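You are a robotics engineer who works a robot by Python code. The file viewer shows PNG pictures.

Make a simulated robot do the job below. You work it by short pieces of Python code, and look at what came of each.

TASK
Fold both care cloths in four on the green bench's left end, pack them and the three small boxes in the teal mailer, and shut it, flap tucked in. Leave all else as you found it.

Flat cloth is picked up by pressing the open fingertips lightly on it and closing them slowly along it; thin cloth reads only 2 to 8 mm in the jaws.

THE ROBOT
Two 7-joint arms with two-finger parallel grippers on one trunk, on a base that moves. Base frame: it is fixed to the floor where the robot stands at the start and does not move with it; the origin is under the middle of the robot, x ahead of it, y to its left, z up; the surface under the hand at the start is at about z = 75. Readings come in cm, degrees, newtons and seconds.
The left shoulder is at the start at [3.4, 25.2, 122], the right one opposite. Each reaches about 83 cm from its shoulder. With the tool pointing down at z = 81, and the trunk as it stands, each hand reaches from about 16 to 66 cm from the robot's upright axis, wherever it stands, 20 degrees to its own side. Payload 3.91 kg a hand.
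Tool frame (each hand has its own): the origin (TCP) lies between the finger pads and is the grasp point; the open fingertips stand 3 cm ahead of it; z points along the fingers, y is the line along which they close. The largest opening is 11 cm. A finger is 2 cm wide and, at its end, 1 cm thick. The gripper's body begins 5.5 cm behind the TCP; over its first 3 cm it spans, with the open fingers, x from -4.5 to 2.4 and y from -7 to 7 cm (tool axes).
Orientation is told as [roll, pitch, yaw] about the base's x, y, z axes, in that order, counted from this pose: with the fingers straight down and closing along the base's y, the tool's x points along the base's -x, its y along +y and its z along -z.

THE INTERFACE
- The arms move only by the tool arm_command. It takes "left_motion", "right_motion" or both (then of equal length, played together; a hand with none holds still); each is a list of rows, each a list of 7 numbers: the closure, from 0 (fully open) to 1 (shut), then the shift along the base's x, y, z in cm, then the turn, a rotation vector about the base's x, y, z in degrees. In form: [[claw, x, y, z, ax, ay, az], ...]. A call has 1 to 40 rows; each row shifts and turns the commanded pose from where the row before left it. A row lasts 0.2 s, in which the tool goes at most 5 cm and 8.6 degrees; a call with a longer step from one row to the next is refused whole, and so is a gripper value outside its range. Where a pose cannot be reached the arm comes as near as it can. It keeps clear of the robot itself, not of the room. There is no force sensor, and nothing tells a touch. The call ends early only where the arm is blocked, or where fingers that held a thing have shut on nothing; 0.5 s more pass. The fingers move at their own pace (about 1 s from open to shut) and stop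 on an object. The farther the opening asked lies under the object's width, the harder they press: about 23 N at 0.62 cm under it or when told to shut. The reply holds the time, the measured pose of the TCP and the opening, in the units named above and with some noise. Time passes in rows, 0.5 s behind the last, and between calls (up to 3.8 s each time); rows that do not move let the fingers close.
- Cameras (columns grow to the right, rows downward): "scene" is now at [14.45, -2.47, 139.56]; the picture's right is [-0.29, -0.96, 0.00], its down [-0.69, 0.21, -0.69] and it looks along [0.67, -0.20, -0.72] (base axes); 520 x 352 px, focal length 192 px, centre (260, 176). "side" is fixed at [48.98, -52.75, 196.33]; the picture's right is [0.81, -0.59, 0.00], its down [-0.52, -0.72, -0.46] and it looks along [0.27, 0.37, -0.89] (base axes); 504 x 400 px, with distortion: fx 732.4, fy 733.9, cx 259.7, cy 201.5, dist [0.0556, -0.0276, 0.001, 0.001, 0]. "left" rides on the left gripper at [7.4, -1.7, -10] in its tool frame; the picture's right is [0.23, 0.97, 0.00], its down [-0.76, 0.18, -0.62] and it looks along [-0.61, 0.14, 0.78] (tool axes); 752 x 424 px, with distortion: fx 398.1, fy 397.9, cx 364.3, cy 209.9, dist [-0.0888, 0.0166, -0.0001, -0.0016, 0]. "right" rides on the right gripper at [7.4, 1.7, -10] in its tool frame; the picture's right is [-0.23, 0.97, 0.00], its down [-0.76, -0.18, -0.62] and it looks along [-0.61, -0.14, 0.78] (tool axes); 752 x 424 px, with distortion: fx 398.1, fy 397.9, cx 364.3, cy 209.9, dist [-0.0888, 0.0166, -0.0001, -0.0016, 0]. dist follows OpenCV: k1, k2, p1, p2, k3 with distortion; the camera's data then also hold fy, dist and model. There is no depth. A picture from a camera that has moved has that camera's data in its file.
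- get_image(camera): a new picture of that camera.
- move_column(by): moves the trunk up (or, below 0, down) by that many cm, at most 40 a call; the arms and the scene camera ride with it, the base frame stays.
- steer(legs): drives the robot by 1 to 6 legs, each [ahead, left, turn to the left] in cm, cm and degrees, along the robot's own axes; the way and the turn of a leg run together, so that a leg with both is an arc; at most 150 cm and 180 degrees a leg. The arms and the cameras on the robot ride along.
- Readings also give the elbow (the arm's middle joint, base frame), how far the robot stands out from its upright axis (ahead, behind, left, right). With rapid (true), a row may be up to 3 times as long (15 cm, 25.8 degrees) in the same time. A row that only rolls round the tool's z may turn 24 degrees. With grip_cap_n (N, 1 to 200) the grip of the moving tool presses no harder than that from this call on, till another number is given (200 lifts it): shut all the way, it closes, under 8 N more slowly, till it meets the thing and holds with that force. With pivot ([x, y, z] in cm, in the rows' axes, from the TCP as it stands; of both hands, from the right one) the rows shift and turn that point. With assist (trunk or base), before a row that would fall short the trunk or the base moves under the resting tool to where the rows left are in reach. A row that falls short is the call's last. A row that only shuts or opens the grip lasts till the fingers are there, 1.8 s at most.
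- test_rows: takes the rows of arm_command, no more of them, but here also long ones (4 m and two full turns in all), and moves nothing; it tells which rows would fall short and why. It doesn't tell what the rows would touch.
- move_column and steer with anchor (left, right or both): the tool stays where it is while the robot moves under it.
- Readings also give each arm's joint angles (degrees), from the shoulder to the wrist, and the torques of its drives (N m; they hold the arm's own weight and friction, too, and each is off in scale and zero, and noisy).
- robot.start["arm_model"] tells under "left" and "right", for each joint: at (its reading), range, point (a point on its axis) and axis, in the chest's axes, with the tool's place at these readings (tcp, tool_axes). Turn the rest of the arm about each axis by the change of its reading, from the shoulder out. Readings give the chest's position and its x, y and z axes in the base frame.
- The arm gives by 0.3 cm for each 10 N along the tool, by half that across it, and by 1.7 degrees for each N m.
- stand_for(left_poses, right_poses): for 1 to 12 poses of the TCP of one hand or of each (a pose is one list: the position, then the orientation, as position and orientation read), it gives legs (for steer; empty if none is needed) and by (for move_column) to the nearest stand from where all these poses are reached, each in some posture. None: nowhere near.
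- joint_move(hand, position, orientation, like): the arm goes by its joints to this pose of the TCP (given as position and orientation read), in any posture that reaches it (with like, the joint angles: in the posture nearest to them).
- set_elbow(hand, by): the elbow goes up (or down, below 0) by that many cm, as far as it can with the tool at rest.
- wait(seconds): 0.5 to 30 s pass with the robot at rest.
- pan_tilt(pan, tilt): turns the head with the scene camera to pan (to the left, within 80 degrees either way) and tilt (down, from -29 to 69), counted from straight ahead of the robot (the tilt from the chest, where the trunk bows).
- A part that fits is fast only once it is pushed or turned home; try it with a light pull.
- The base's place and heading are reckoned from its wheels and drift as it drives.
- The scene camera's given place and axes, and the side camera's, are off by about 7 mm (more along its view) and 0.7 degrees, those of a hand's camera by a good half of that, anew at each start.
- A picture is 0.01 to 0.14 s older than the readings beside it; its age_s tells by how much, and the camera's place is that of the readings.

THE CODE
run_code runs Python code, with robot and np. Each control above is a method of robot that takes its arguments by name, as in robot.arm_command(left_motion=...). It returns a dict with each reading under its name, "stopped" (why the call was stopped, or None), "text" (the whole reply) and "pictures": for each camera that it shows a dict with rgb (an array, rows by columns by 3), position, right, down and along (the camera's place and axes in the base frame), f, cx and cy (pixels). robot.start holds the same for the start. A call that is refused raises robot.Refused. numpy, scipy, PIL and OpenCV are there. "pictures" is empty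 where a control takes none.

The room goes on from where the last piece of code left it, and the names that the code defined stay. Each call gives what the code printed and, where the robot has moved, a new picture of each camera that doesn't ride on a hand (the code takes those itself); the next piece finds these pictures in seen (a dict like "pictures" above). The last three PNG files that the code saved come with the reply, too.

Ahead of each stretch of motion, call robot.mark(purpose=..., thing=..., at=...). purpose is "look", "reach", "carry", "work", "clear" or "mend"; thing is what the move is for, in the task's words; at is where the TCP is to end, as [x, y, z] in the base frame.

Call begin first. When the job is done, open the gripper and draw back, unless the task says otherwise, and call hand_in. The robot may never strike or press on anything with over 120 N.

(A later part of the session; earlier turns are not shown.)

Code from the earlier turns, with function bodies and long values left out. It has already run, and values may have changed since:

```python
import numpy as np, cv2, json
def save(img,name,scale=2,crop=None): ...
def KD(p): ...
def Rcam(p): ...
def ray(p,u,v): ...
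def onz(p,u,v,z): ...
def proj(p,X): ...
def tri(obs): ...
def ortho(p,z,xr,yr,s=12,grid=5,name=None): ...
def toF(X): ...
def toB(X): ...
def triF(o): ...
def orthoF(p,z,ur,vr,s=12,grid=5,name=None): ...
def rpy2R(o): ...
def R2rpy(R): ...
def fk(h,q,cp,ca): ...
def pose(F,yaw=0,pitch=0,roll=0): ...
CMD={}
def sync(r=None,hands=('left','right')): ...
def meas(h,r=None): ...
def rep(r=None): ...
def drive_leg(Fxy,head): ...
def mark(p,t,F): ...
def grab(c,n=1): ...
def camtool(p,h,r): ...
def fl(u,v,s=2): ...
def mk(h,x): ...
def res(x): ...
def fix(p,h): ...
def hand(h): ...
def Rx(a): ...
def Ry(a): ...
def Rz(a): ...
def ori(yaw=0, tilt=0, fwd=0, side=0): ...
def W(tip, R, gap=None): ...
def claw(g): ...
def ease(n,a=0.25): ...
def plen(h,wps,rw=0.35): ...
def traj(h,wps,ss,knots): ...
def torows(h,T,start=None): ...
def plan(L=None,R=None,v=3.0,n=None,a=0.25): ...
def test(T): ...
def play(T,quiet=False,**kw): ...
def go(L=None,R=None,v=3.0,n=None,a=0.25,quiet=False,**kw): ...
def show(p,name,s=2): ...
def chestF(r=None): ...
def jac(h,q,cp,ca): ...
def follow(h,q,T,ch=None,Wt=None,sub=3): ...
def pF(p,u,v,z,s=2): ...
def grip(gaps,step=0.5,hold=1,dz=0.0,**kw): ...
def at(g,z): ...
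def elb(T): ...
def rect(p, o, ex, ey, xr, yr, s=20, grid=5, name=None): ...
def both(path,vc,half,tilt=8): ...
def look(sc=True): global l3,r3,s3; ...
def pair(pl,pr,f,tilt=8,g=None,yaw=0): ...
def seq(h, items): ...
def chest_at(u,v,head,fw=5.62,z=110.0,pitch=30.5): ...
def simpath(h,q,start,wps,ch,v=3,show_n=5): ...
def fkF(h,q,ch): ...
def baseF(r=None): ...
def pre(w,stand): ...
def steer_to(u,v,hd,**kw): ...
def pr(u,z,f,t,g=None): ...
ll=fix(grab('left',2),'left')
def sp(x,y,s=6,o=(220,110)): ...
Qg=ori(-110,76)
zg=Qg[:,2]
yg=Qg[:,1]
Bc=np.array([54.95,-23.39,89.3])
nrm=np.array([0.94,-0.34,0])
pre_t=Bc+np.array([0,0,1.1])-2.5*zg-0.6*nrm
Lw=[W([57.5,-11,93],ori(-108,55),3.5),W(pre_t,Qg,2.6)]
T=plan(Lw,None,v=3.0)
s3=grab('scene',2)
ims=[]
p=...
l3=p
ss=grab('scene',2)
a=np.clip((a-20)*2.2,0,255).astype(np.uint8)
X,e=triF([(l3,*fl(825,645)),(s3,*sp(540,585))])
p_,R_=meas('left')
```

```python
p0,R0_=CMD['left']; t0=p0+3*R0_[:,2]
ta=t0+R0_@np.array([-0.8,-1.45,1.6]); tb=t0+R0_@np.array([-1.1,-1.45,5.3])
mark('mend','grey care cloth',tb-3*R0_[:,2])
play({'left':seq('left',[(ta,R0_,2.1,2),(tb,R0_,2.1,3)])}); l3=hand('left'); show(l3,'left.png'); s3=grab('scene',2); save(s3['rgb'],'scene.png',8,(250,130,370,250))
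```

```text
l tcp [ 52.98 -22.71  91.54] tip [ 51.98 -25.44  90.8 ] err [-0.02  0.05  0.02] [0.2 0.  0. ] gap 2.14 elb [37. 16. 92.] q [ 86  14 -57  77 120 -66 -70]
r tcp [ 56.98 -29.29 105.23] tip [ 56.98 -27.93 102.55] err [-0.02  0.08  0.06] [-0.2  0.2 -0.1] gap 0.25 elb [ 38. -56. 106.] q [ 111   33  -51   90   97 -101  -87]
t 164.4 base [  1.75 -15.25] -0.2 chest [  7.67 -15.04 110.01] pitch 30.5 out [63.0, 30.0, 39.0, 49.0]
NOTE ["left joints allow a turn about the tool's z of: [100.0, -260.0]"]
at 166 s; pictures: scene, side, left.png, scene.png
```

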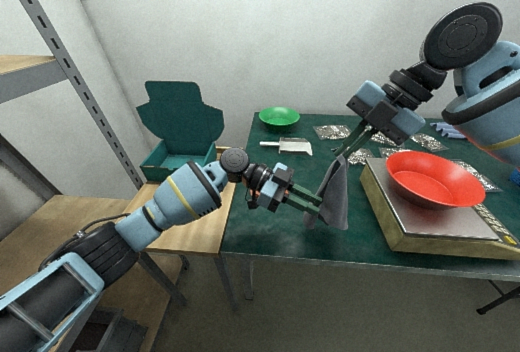

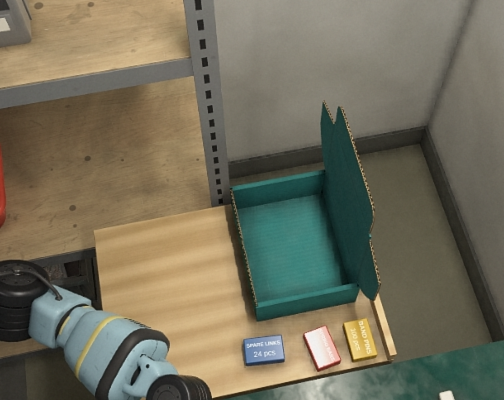

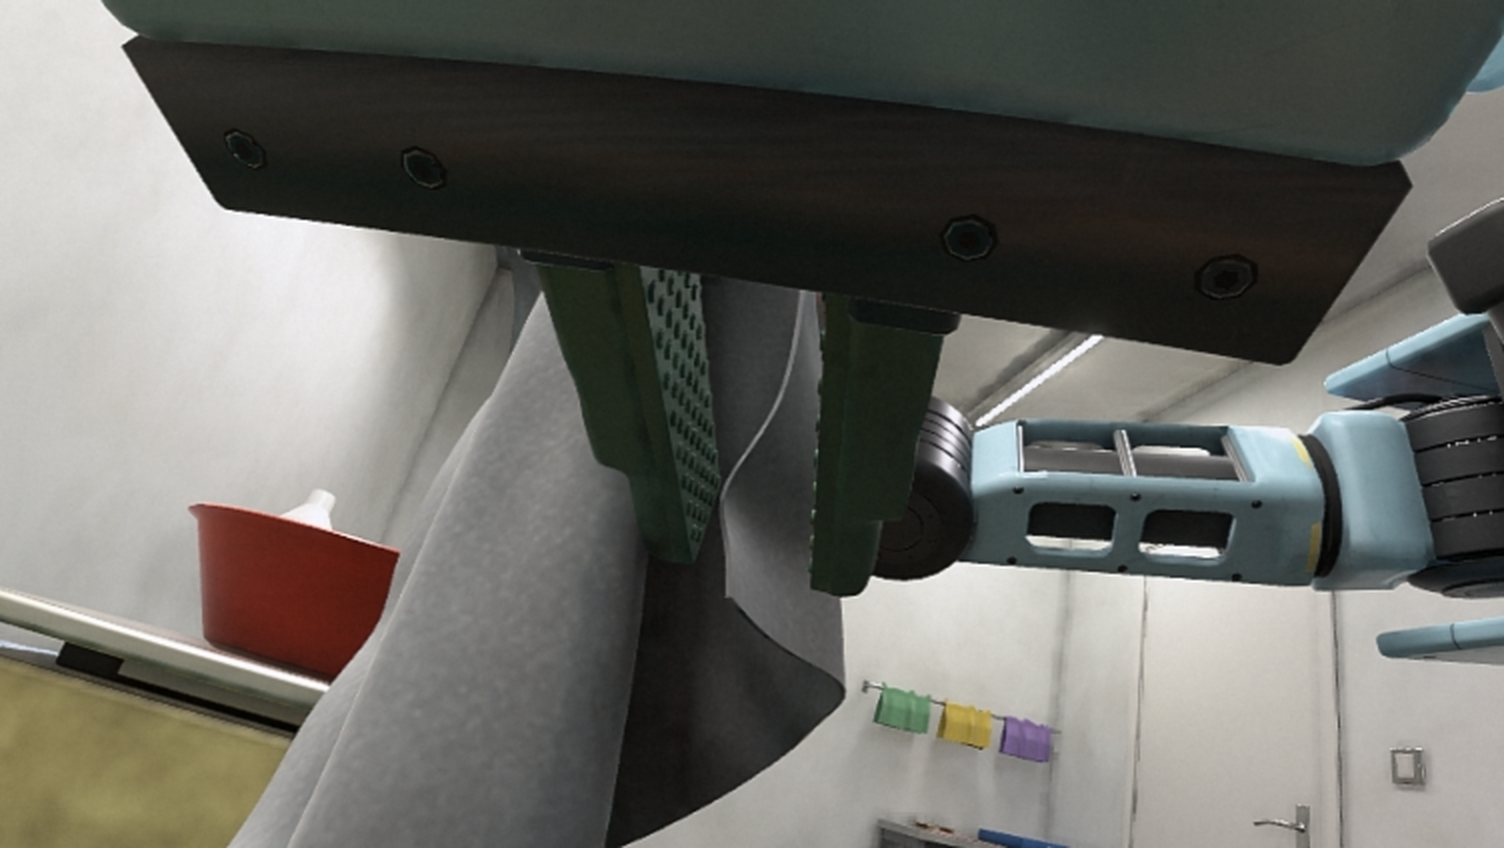

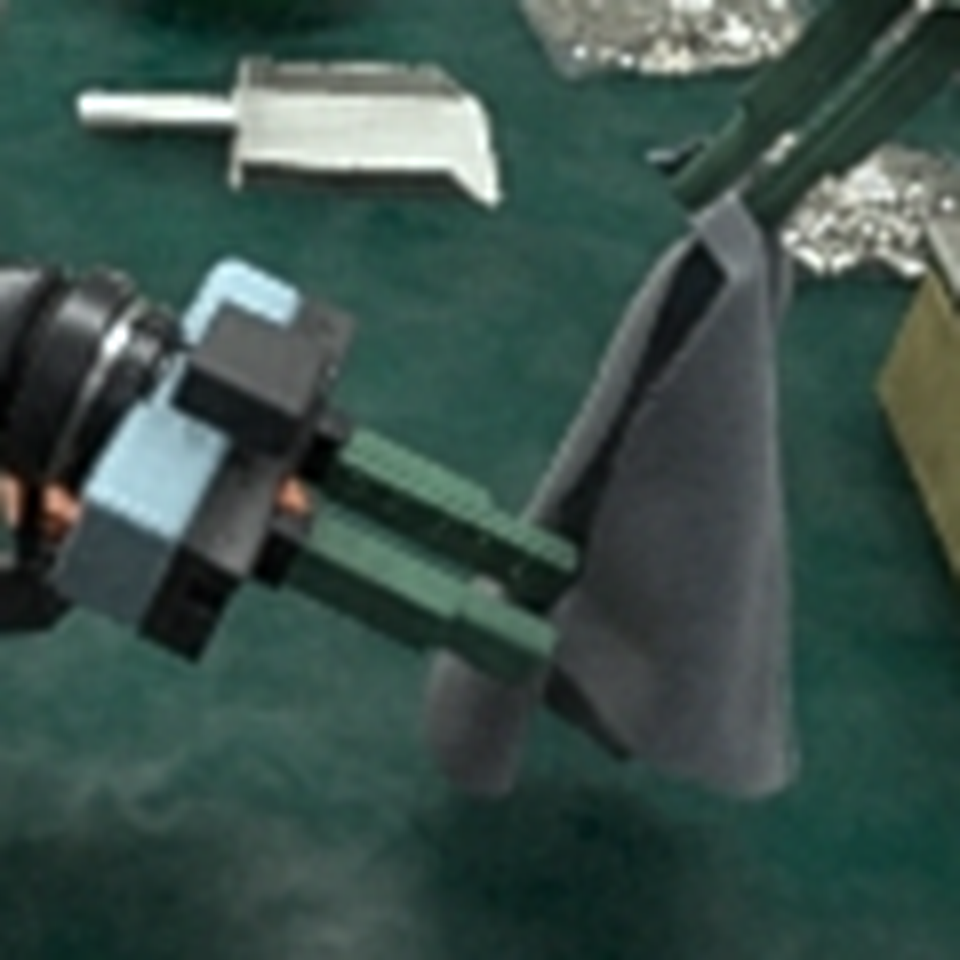

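```python
p_,R_=meas('left')
for nm,a,b in [('B',(825,645),(727,596)),('bulge',(807,565),(722,500))]:
    X,e=triF([(p,*fl(*a)),(l3,*fl(*b))]); print(nm,X.round(2),e,'tool',(R_.T@(X-p_)).round(2))
X,e=triF([(ss,310.0,207.7),(l3,*fl(727,596))]); print(X.round(2),e,'tool',(R_.T@(X-p_)).round(2))
```

```text
B [ 52.53 -24.53  89.52] [0.3, 0.3] tool [1.5  0.21 2.3 ]
bulge [ 52.56 -27.62  92.11] [0.28, 0.28] tool [-1.72  1.28  4.48]
[ 53.3  -23.73  89.52] [0.72, 0.72] tool [1.75 0.65 1.32]
at 166 s; pictures: none, as the robot has not moved
```

```python
p0,R0_=CMD['left']; t0=p0+3*R0_[:,2]
tb=t0+R0_@np.array([0.1,0.1,2.3])
play({'left':seq('left',[(tb,R0_,2.1,2),(tb,R0_,0.0,4),(tb,R0_,0.0,1)])}); l3=hand('left'); show(l3,'left.png'); s3=grab('scene',2); save(s3['rgb'],'scene.png',8,(250,130,370,250))
```

```text
l tcp [ 52.31 -24.78  90.85] tip [ 51.32 -27.51  90.12] err [-0.03  0.09 -0.01] [0.1 0.1 0.1] gap 0.0 elb [37. 15. 91.] q [ 86  12 -58  77 119 -64 -70]
r tcp [ 56.99 -29.3  105.22] tip [ 56.98 -27.94 102.54] err [-0.01  0.07  0.05] [-0.2  0.2 -0.1] gap 0.25 elb [ 38. -56. 106.] q [ 111   33  -51   90   97 -101  -87]
t 168.2 base [  1.75 -15.25] -0.2 chest [  7.68 -15.05 110.01] pitch 30.5 out [63.0, 30.0, 37.0, 49.0]
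NOTE ["left joints allow a turn about the tool's z of: [100.0, -260.0]"]
at 170 s; pictures: scene, side, left.png, scene.png
```

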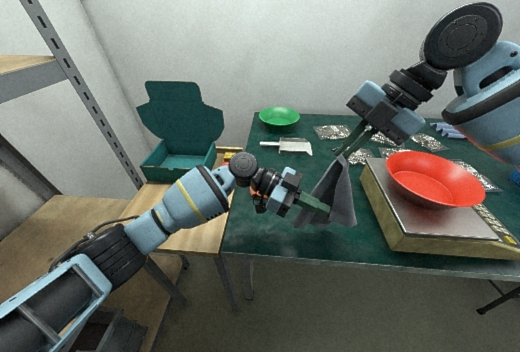

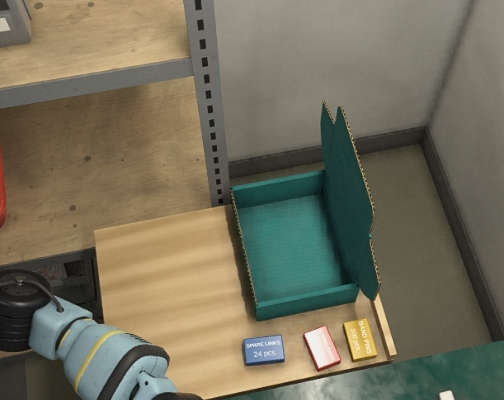

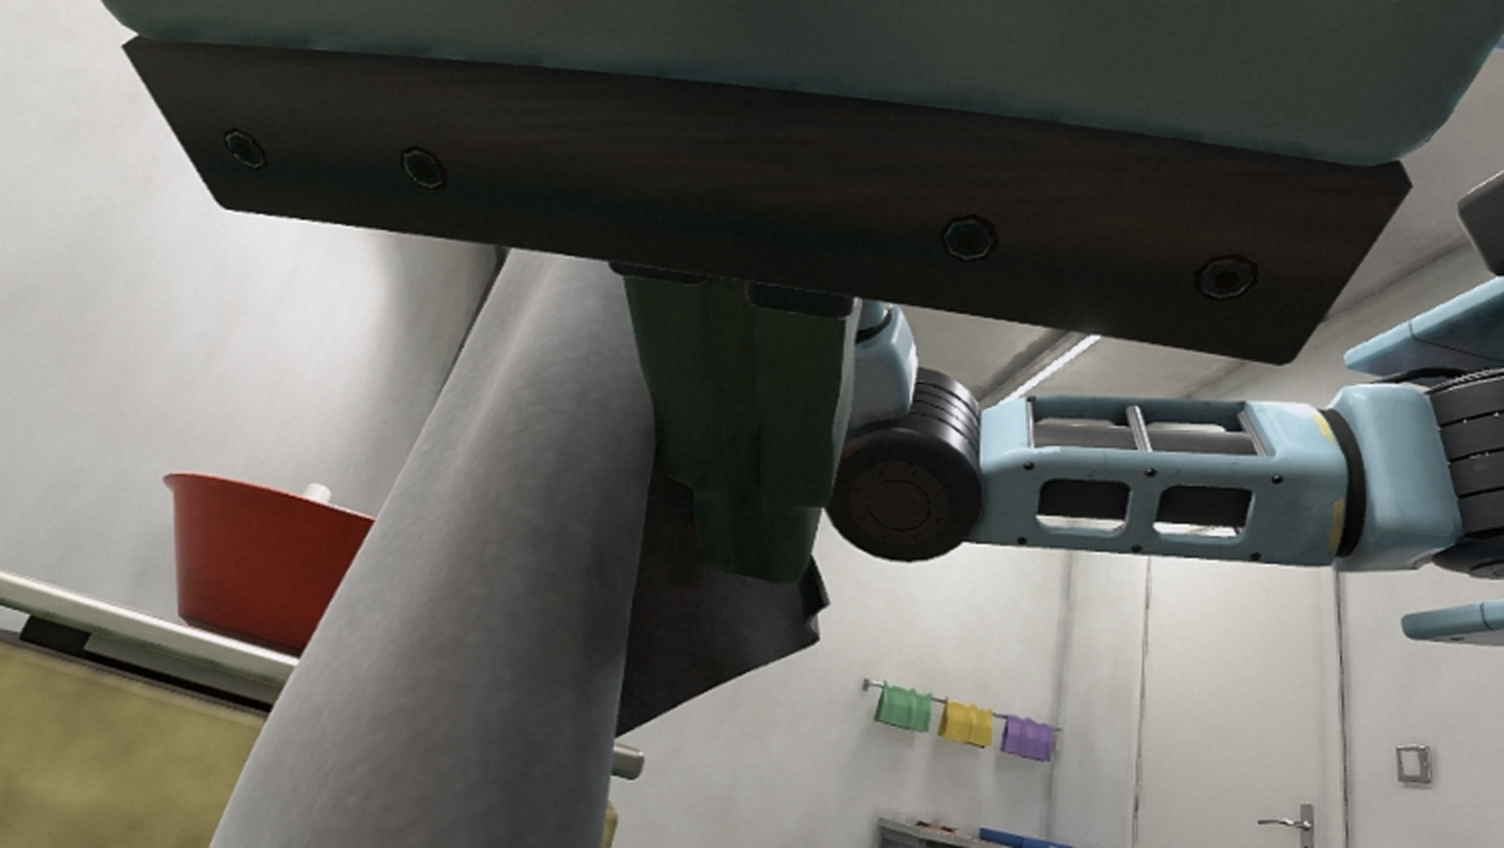

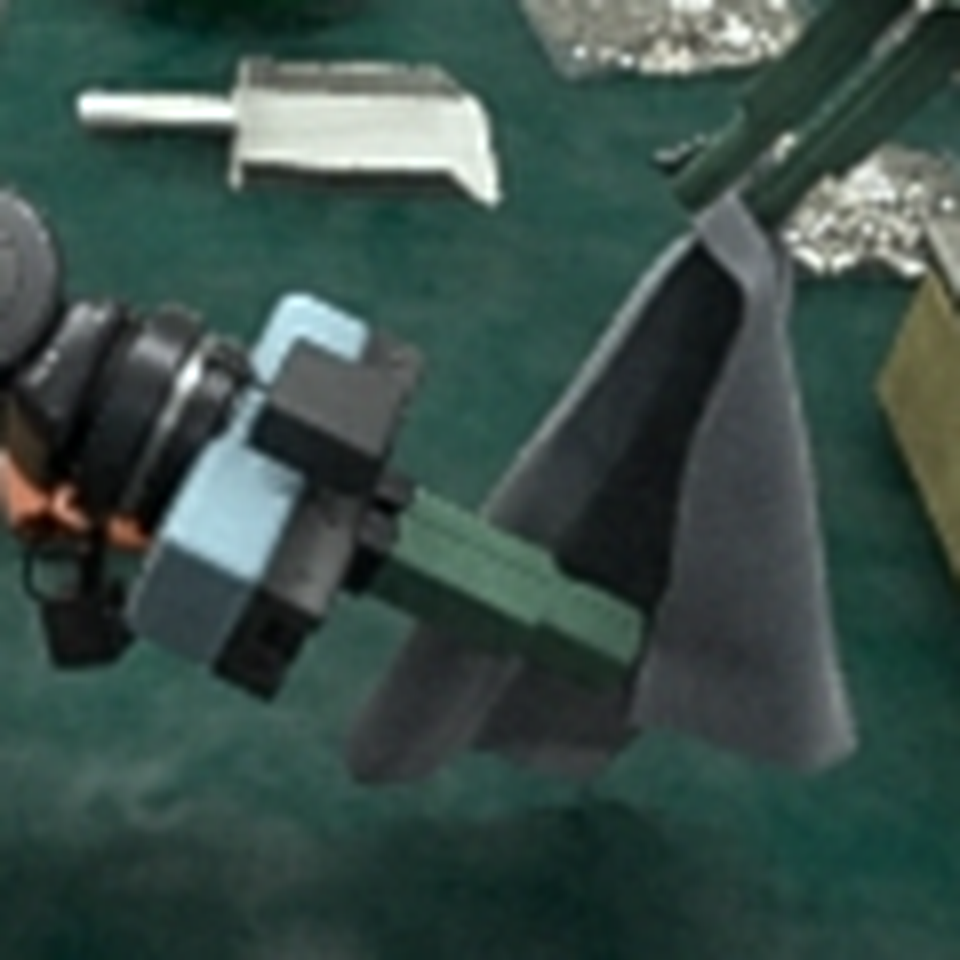

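```python
p0,R0_=CMD['left']; t0=p0+3*R0_[:,2]
tb=t0+R0_@np.array([0.3,0.3,-5.5])
mark('mend','grey care cloth',tb-3*R0_[:,2])
play({'left':seq('left',[(t0+R0_@np.array([0.1,0.1,-2.5]),R0_,1.5,2),(tb,R0_,3.4,2),(tb,R0_,3.4,2)])}); l3=hand('left'); show(l3,'left.png'); s3=grab('scene',3); save(s3['rgb'],'scene.png',8,(250,130,370,250))
```

```text
l tcp [ 54.51 -19.79  91.87] tip [ 53.52 -22.52  91.15] err [ 0.04  0.1  -0.03] [-0.1 -0.1  0.1] gap 3.42 elb [37. 17. 92.] q [ 87  17 -55  75 122 -69 -72]
r tcp [ 56.99 -29.32 105.22] tip [ 56.98 -27.96 102.54] err [-0.01  0.04  0.05] [-0.2  0.2 -0.1] gap 0.25 elb [ 38. -56. 106.] q [ 111   33  -51   90   97 -101  -87]
t 171.4 base [  1.74 -15.25] -0.2 chest [  7.67 -15.06 109.94] pitch 30.5 out [65.0, 30.0, 40.0, 49.0]
NOTE ["left joints allow a turn about the tool's z of: [100.0, -260.0]"]
at 174 s; pictures: scene, side, left.png, scene.png
```

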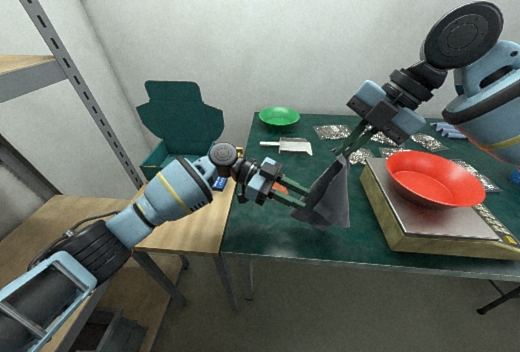

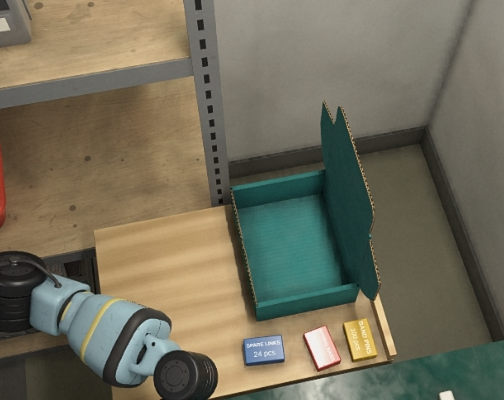

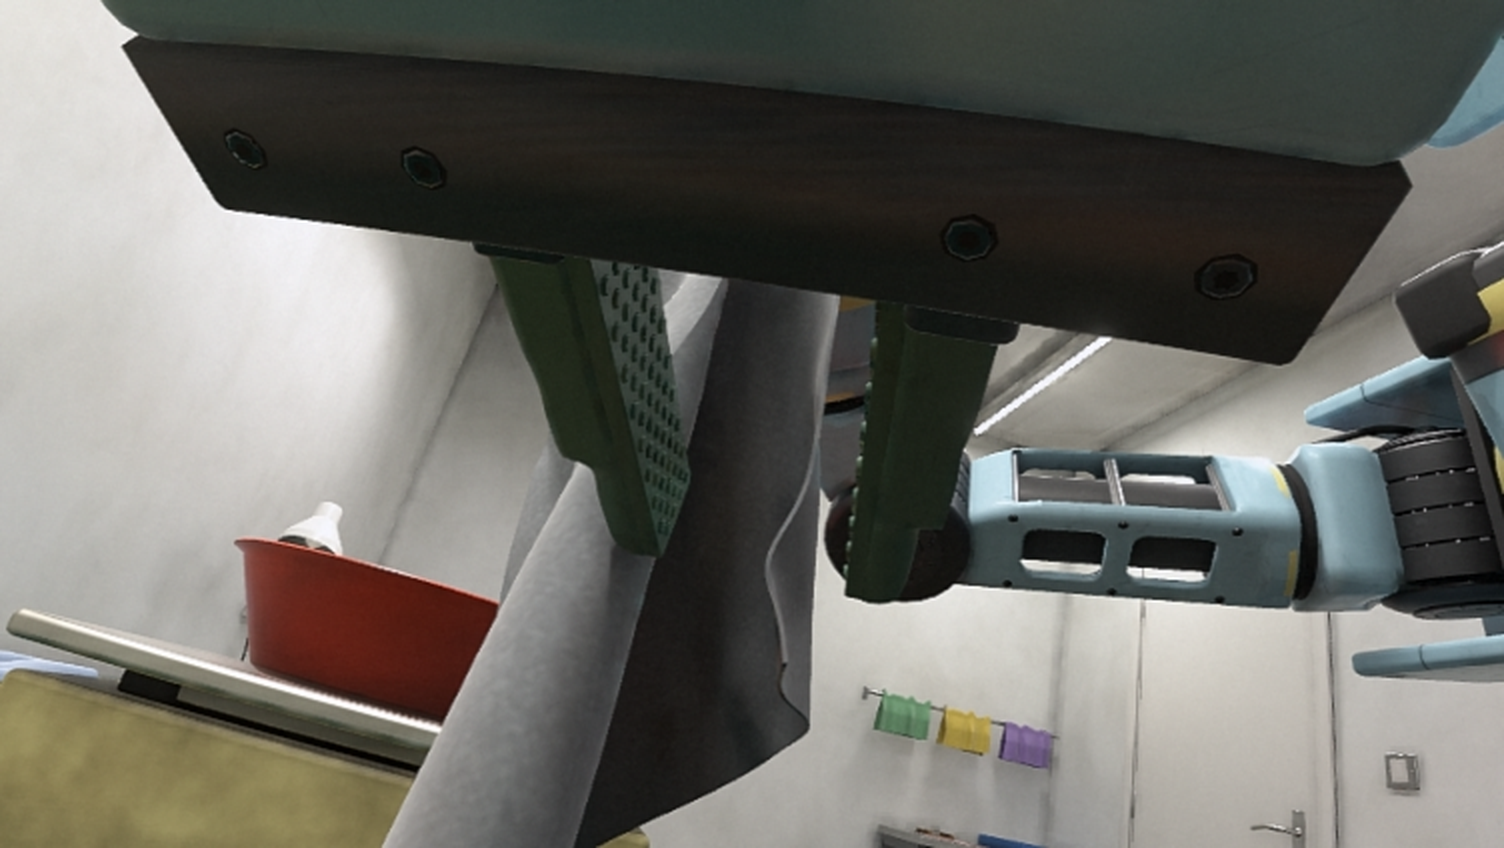

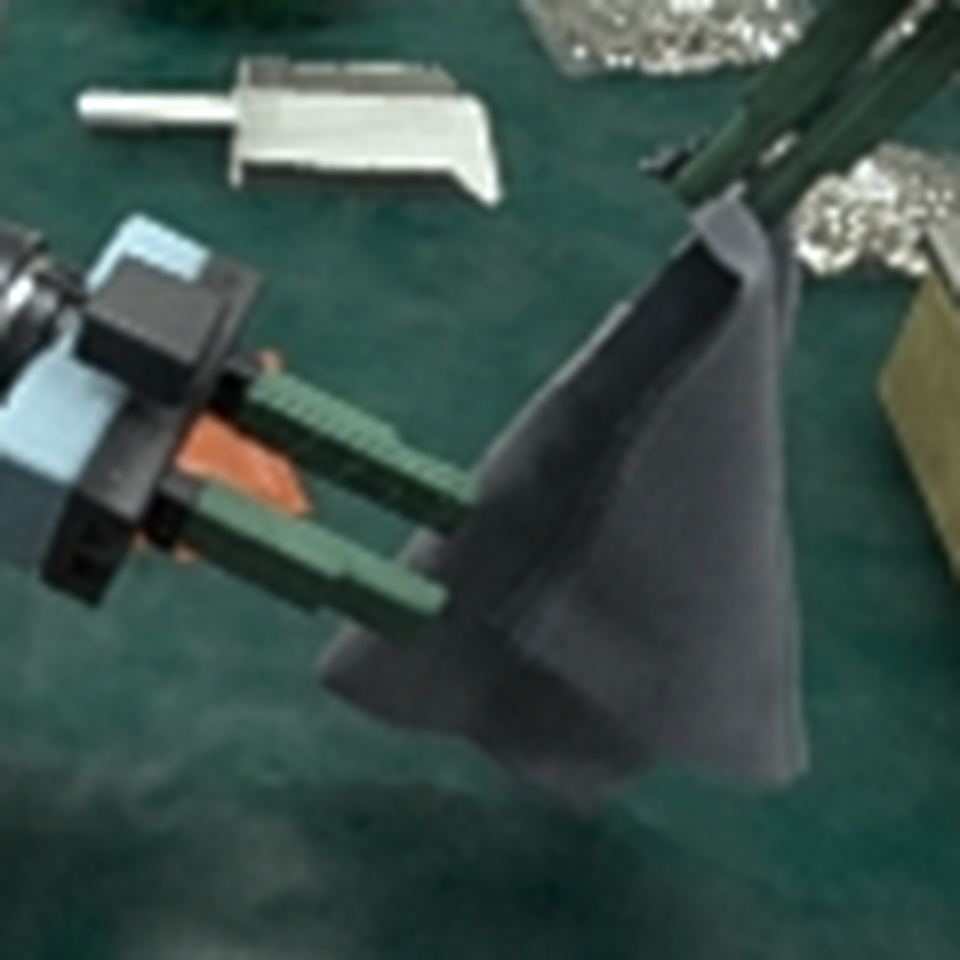

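```python
p_,R_=meas('left')
def sp8(x,y): return sp(x,y,8,(250,130))
# scene-camera bias from the left fingertips
for nm,pt,px in [('near tip top',(-1,-1.71-0.4,3),(443,598)),('far tip top',(-1,1.71+0.4,3),(478,493))]:
    X=p_+R_@np.array(pt); print(nm,proj(s3,toB(X)).round(1),np.round(sp8(*px),1))
X,e=triF([(s3,*sp8(495,622)),(l3,*fl(785,663))]); print(X.round(2),e,'tool',(R_.T@(X-p_)).round(2))
def tray(p,px,h='left'):
    p_,R_=meas(h); o,d=ray(p,*fl(*px)); o=R_.T@(toF(o)-p_); d=R_.T@toF(d); return o,d
for nm,px in [('B',(785,663)),('bulge',(768,570)),('e2',(800,495)),('e3',(818,430)),('low',(781,685)),('knee',(808,725))]:
    o,d=tray(l3,px); print(nm,[(o+d*(z-o[2])/d[2]).round(1) for z in(4,5,6,7,9)])
a=s3['rgb'][145:240,280:360].astype(float); a=np.clip((a-20)*2.4,0,255).astype(np.uint8); save(a,'scene.png',11)
```

```text
near tip top [[305.1 209.4]] [304.9 204.3]
far tip top [[309.7 196.5]] [309.3 191.2]
[ 52.98 -23.89  89.63] [0.97, 0.97] tool [ 1.12 -0.05  4.79]
B [array([ 2.1, -0.9,  4. ]), array([ 1.7, -0.8,  5. ]), array([ 1.3, -0.7,  6. ]), array([ 0.9, -0.6,  7. ]), array([ 0.2, -0.4,  9. ])]
bulge [array([ 0.3, -0.1,  4. ]), array([-0.2,  0. ,  5. ]), array([-0.8,  0.2,  6. ]), array([-1.3,  0.3,  7. ]), array([-2.3,  0.6,  9. ])]
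e2 [array([-1.6, -0.4,  4. ]), array([-2.3, -0.2,  5. ]), array([-2.9, -0.1,  6. ]), array([-3.6, -0. ,  7. ]), array([-4.9,  0.2,  9. ])]
e3 [array([-3.5, -0.4,  4. ]), array([-4.3, -0.3,  5. ]), array([-5. , -0.2,  6. ]), array([-5.8, -0. ,  7. ]), array([-7.4,  0.2,  9. ])]
low [array([ 2.5, -0.9,  4. ]), array([ 2.2, -0.8,  5. ]), array([ 1.8, -0.7,  6. ]), array([ 1.5, -0.6,  7. ]), array([ 0.7, -0.5,  9. ])]
knee [array([ 3.2, -1.5,  4. ]), array([ 2.8, -1.5,  5. ]), array([ 2.5, -1.4,  6. ]), array([ 2.2, -1.4,  7. ]), array([ 1.6, -1.3,  9. ])]
at 174 s; pictures: scene.png
```

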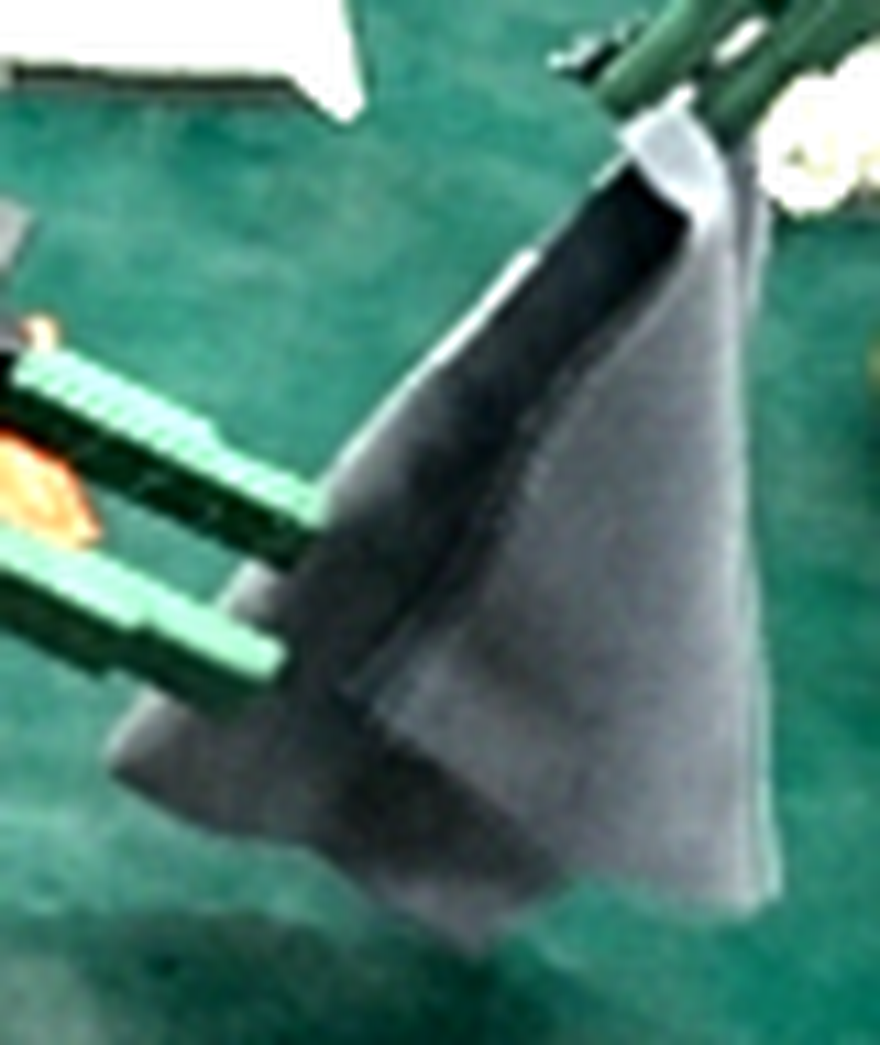

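```python
l3=hand('left'); ss=grab('scene',5); l4=hand('left')
a=ss['rgb'][165:240,280:360].astype(float); a=np.clip((a-20)*2.6,0,255).astype(np.uint8); save(a,'scene.png',12)
a=np.hstack([q['rgb'][::-1,::-1][140:424,230:460] for q in(l3,l4)]).astype(float); save(np.clip(a*1.5,0,255).astype(np.uint8),'left.png',3.5)
```

```text
at 175 s; pictures: scene.png, left.png
```

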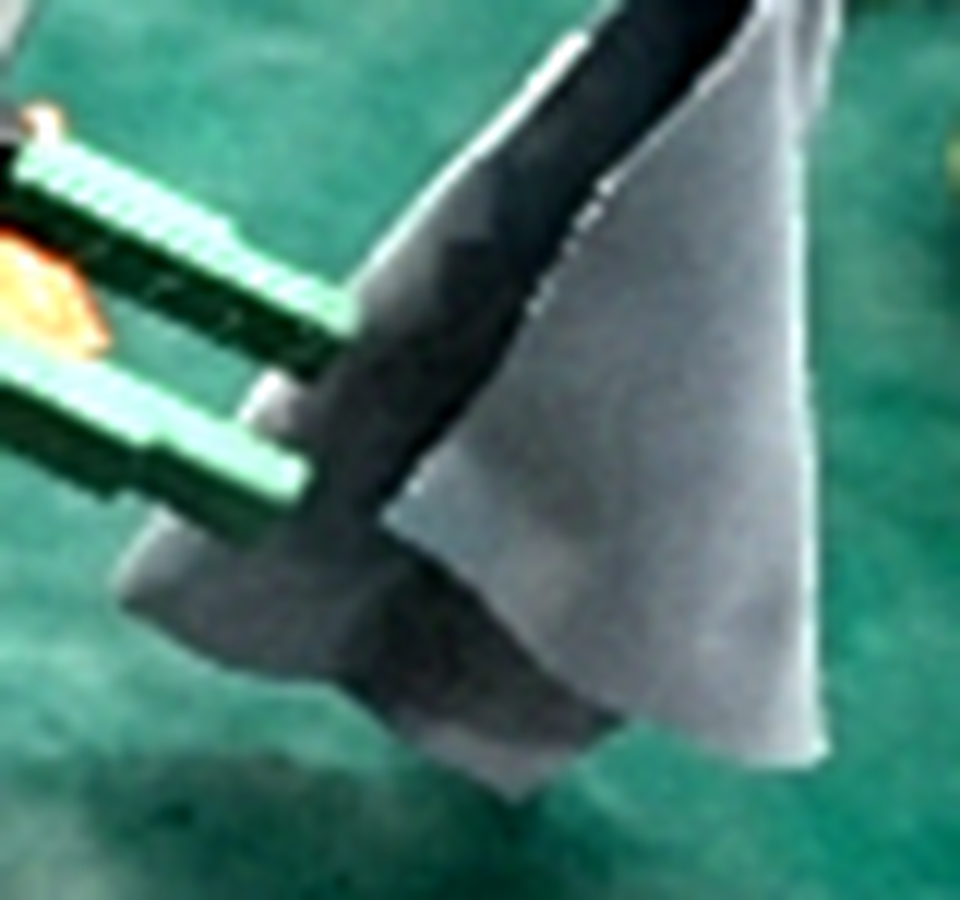

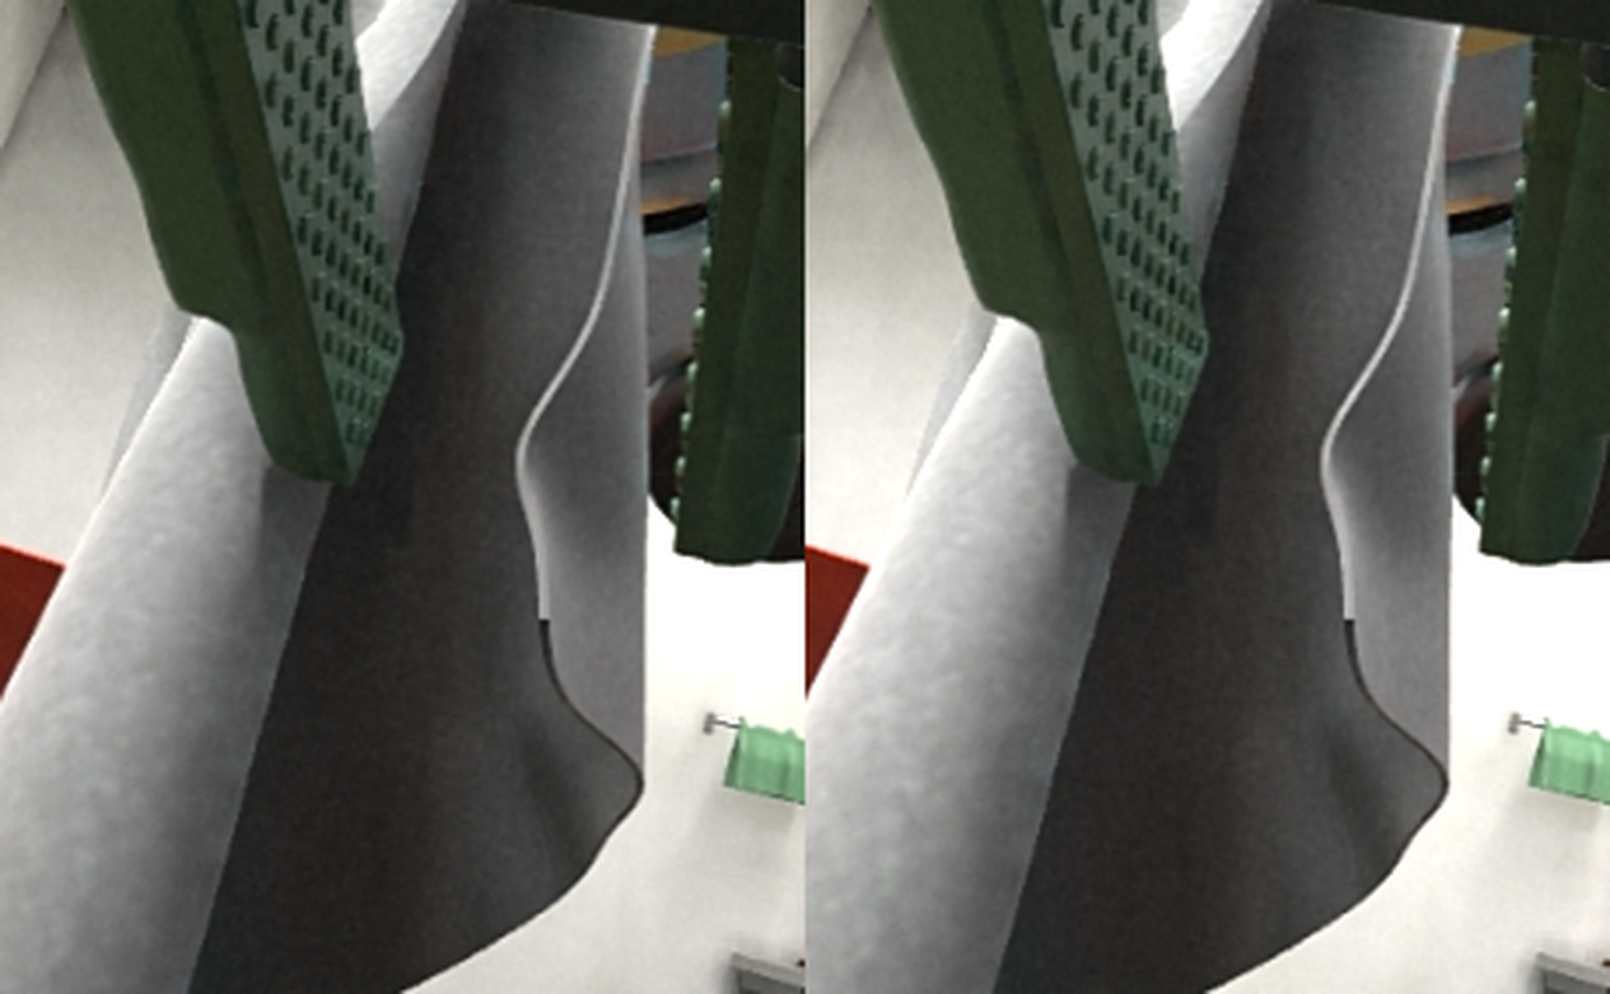

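```python
p_,R_=meas('left')
S=lambda x,y:(280+(x-5.5)/12+0.3,165+(y-5.5)/12+5.2); Lp=lambda x,y:fl(230+(x-1.25)/3.5,140+(y-1.25)/3.5,1)
for nm,a,b in [('B',(545,620),(385,518)),('bulge',(520,460),(470,410)),('knee',(642,780),(828,752)),('e2',(600,300),(530,300))]:
    X,e=triF([(l3,*Lp(*a)),(ss,*S(*b))]); print(nm,X.round(2),e,'tool',(R_.T@(X-p_)).round(2))
for nm,a in [('tube sil',(325,500)),('tube sil2',(290,620)),('tube sil3',(410,240))]:
    o,d=ray(l3,*Lp(*a)); o=R_.T@(toF(o)-p_); d=R_.T@toF(d); print(nm,[(o+d*(z-o[2])/d[2]).round(1) for z in(3,4,5,6)])
```

```text
B [ 52.58 -24.11  89.56] [0.03, 0.03] tool [ 1.11 -0.35  5.14]
bulge [ 53.22 -25.37  91.84] [0.25, 0.25] tool [-1.34  0.69  5.53]
knee [ 48.49 -31.75  88.69] [0.13, 0.13] tool [-0.11 -1.59 13.67]
e2 [ 52.8  -25.81  94.84] [0.65, 0.65] tool [-4.39  0.46  5.35]
tube sil [array([1.2, 2. , 3. ]), array([0.7, 2.3, 4. ]), array([0.2, 2.6, 5. ]), array([-0.2,  2.9,  6. ])]
tube sil2 [array([2.6, 1.9, 3. ]), array([2.2, 2.2, 4. ]), array([1.9, 2.5, 5. ]), array([1.5, 2.8, 6. ])]
tube sil3 [array([-2.5,  2.1,  3. ]), array([-3.2,  2.5,  4. ]), array([-4. ,  2.8,  5. ]), array([-4.7,  3.1,  6. ])]
at 175 s; pictures: none, as the robot has not moved
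```

```python
p0,R0_=CMD['left']; t0=p0+3*R0_[:,2]
ta=t0+R0_@np.array([0.4,-0.35,0.9]); tb=t0+R0_@np.array([0.5,-0.45,4.4])
mark('mend','grey care cloth',tb-3*R0_[:,2])
play({'left':seq('left',[(ta,R0_,3.0,1),(tb,R0_,2.9,3)])}); l3=hand('left'); show(l3,'left.png'); s3=grab('scene',2); save(s3['rgb'],'scene.png',8,(250,130,370,250))
```

```text
l tcp [ 52.61 -23.64  90.36] tip [ 51.62 -26.38  89.64] err [-0.02 -0.01  0.01] [-0.1 -0.1  0.1] gap 3.02 elb [37. 15. 91.] q [ 85  13 -57  76 119 -65 -71]
r tcp [ 56.99 -29.32 105.21] tip [ 56.98 -27.96 102.53] err [-0.01  0.04  0.04] [-0.2  0.2 -0.1] gap 0.25 elb [ 38. -56. 106.] q [ 111   33  -51   90   97 -101  -87]
t 176.2 base [  1.74 -15.25] -0.2 chest [  7.68 -15.07 109.94] pitch 30.5 out [63.0, 30.0, 38.0, 49.0]
NOTE ["left joints allow a turn about the tool's z of: [100.0, -260.0]"]
at 178 s; pictures: scene, side, left.png, scene.png
```

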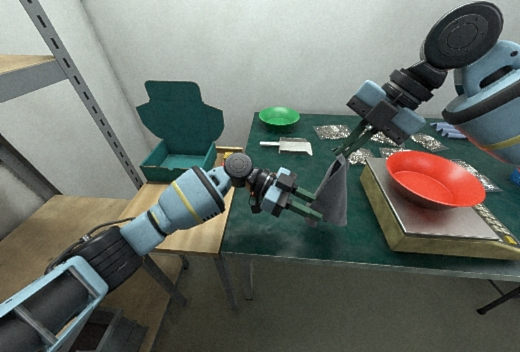

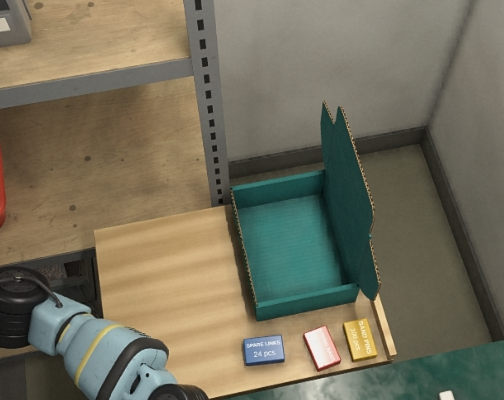

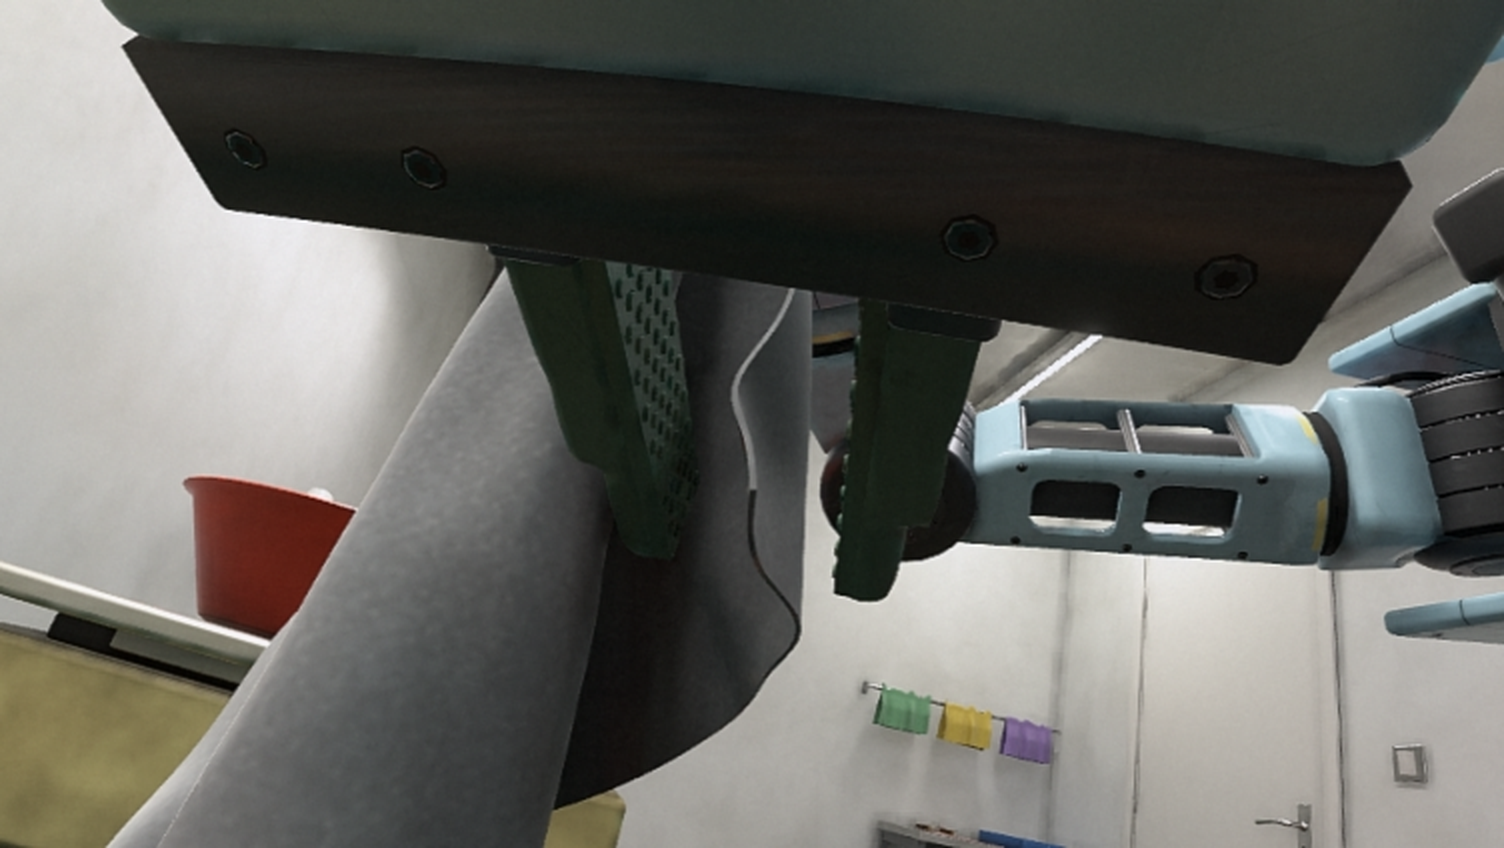

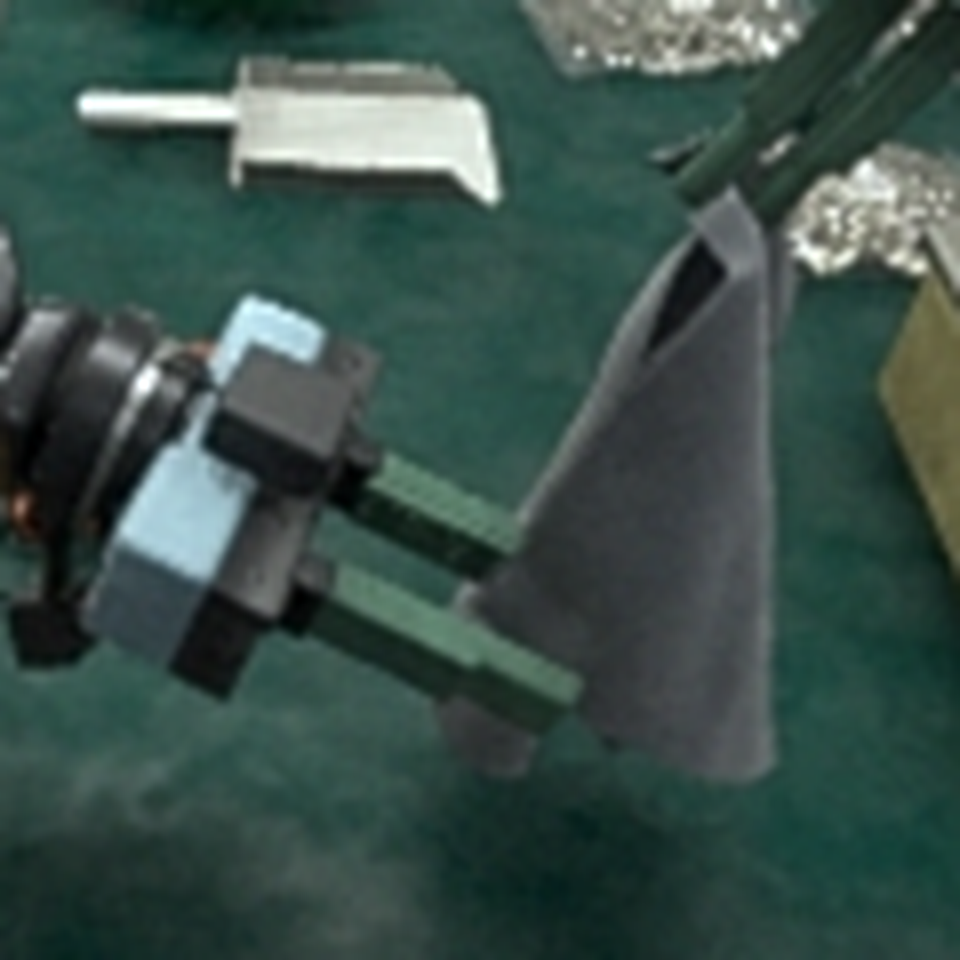

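```python
grip({'left':0.0},step=1.0); l3=hand('left'); show(l3,'left.png'); s3=grab('scene',2); save(s3['rgb'],'scene.png',8,(250,130,370,250))
```

```text
l tcp [ 52.61 -23.6   90.37] tip [ 51.62 -26.34  89.65] err [-0.01  0.03  0.02] [-0.2 -0.   0.1] gap 0.21 elb [37. 15. 91.] q [ 85  13 -57  77 119 -65 -71]
r tcp [ 56.99 -29.3  105.22] tip [ 56.98 -27.94 102.54] err [-0.01  0.07  0.05] [-0.2  0.2 -0.1] gap 0.25 elb [ 38. -56. 106.] q [ 111   33  -51   90   97 -101  -87]
t 184.3 base [  1.75 -15.25] -0.2 chest [  7.68 -15.05 109.94] pitch 30.5 out [63.0, 30.0, 38.0, 49.0]
NOTE ["left joints allow a turn about the tool's z of: [100.0, -260.0]"]
at 184 s; pictures: scene, side, left.png, scene.png
```

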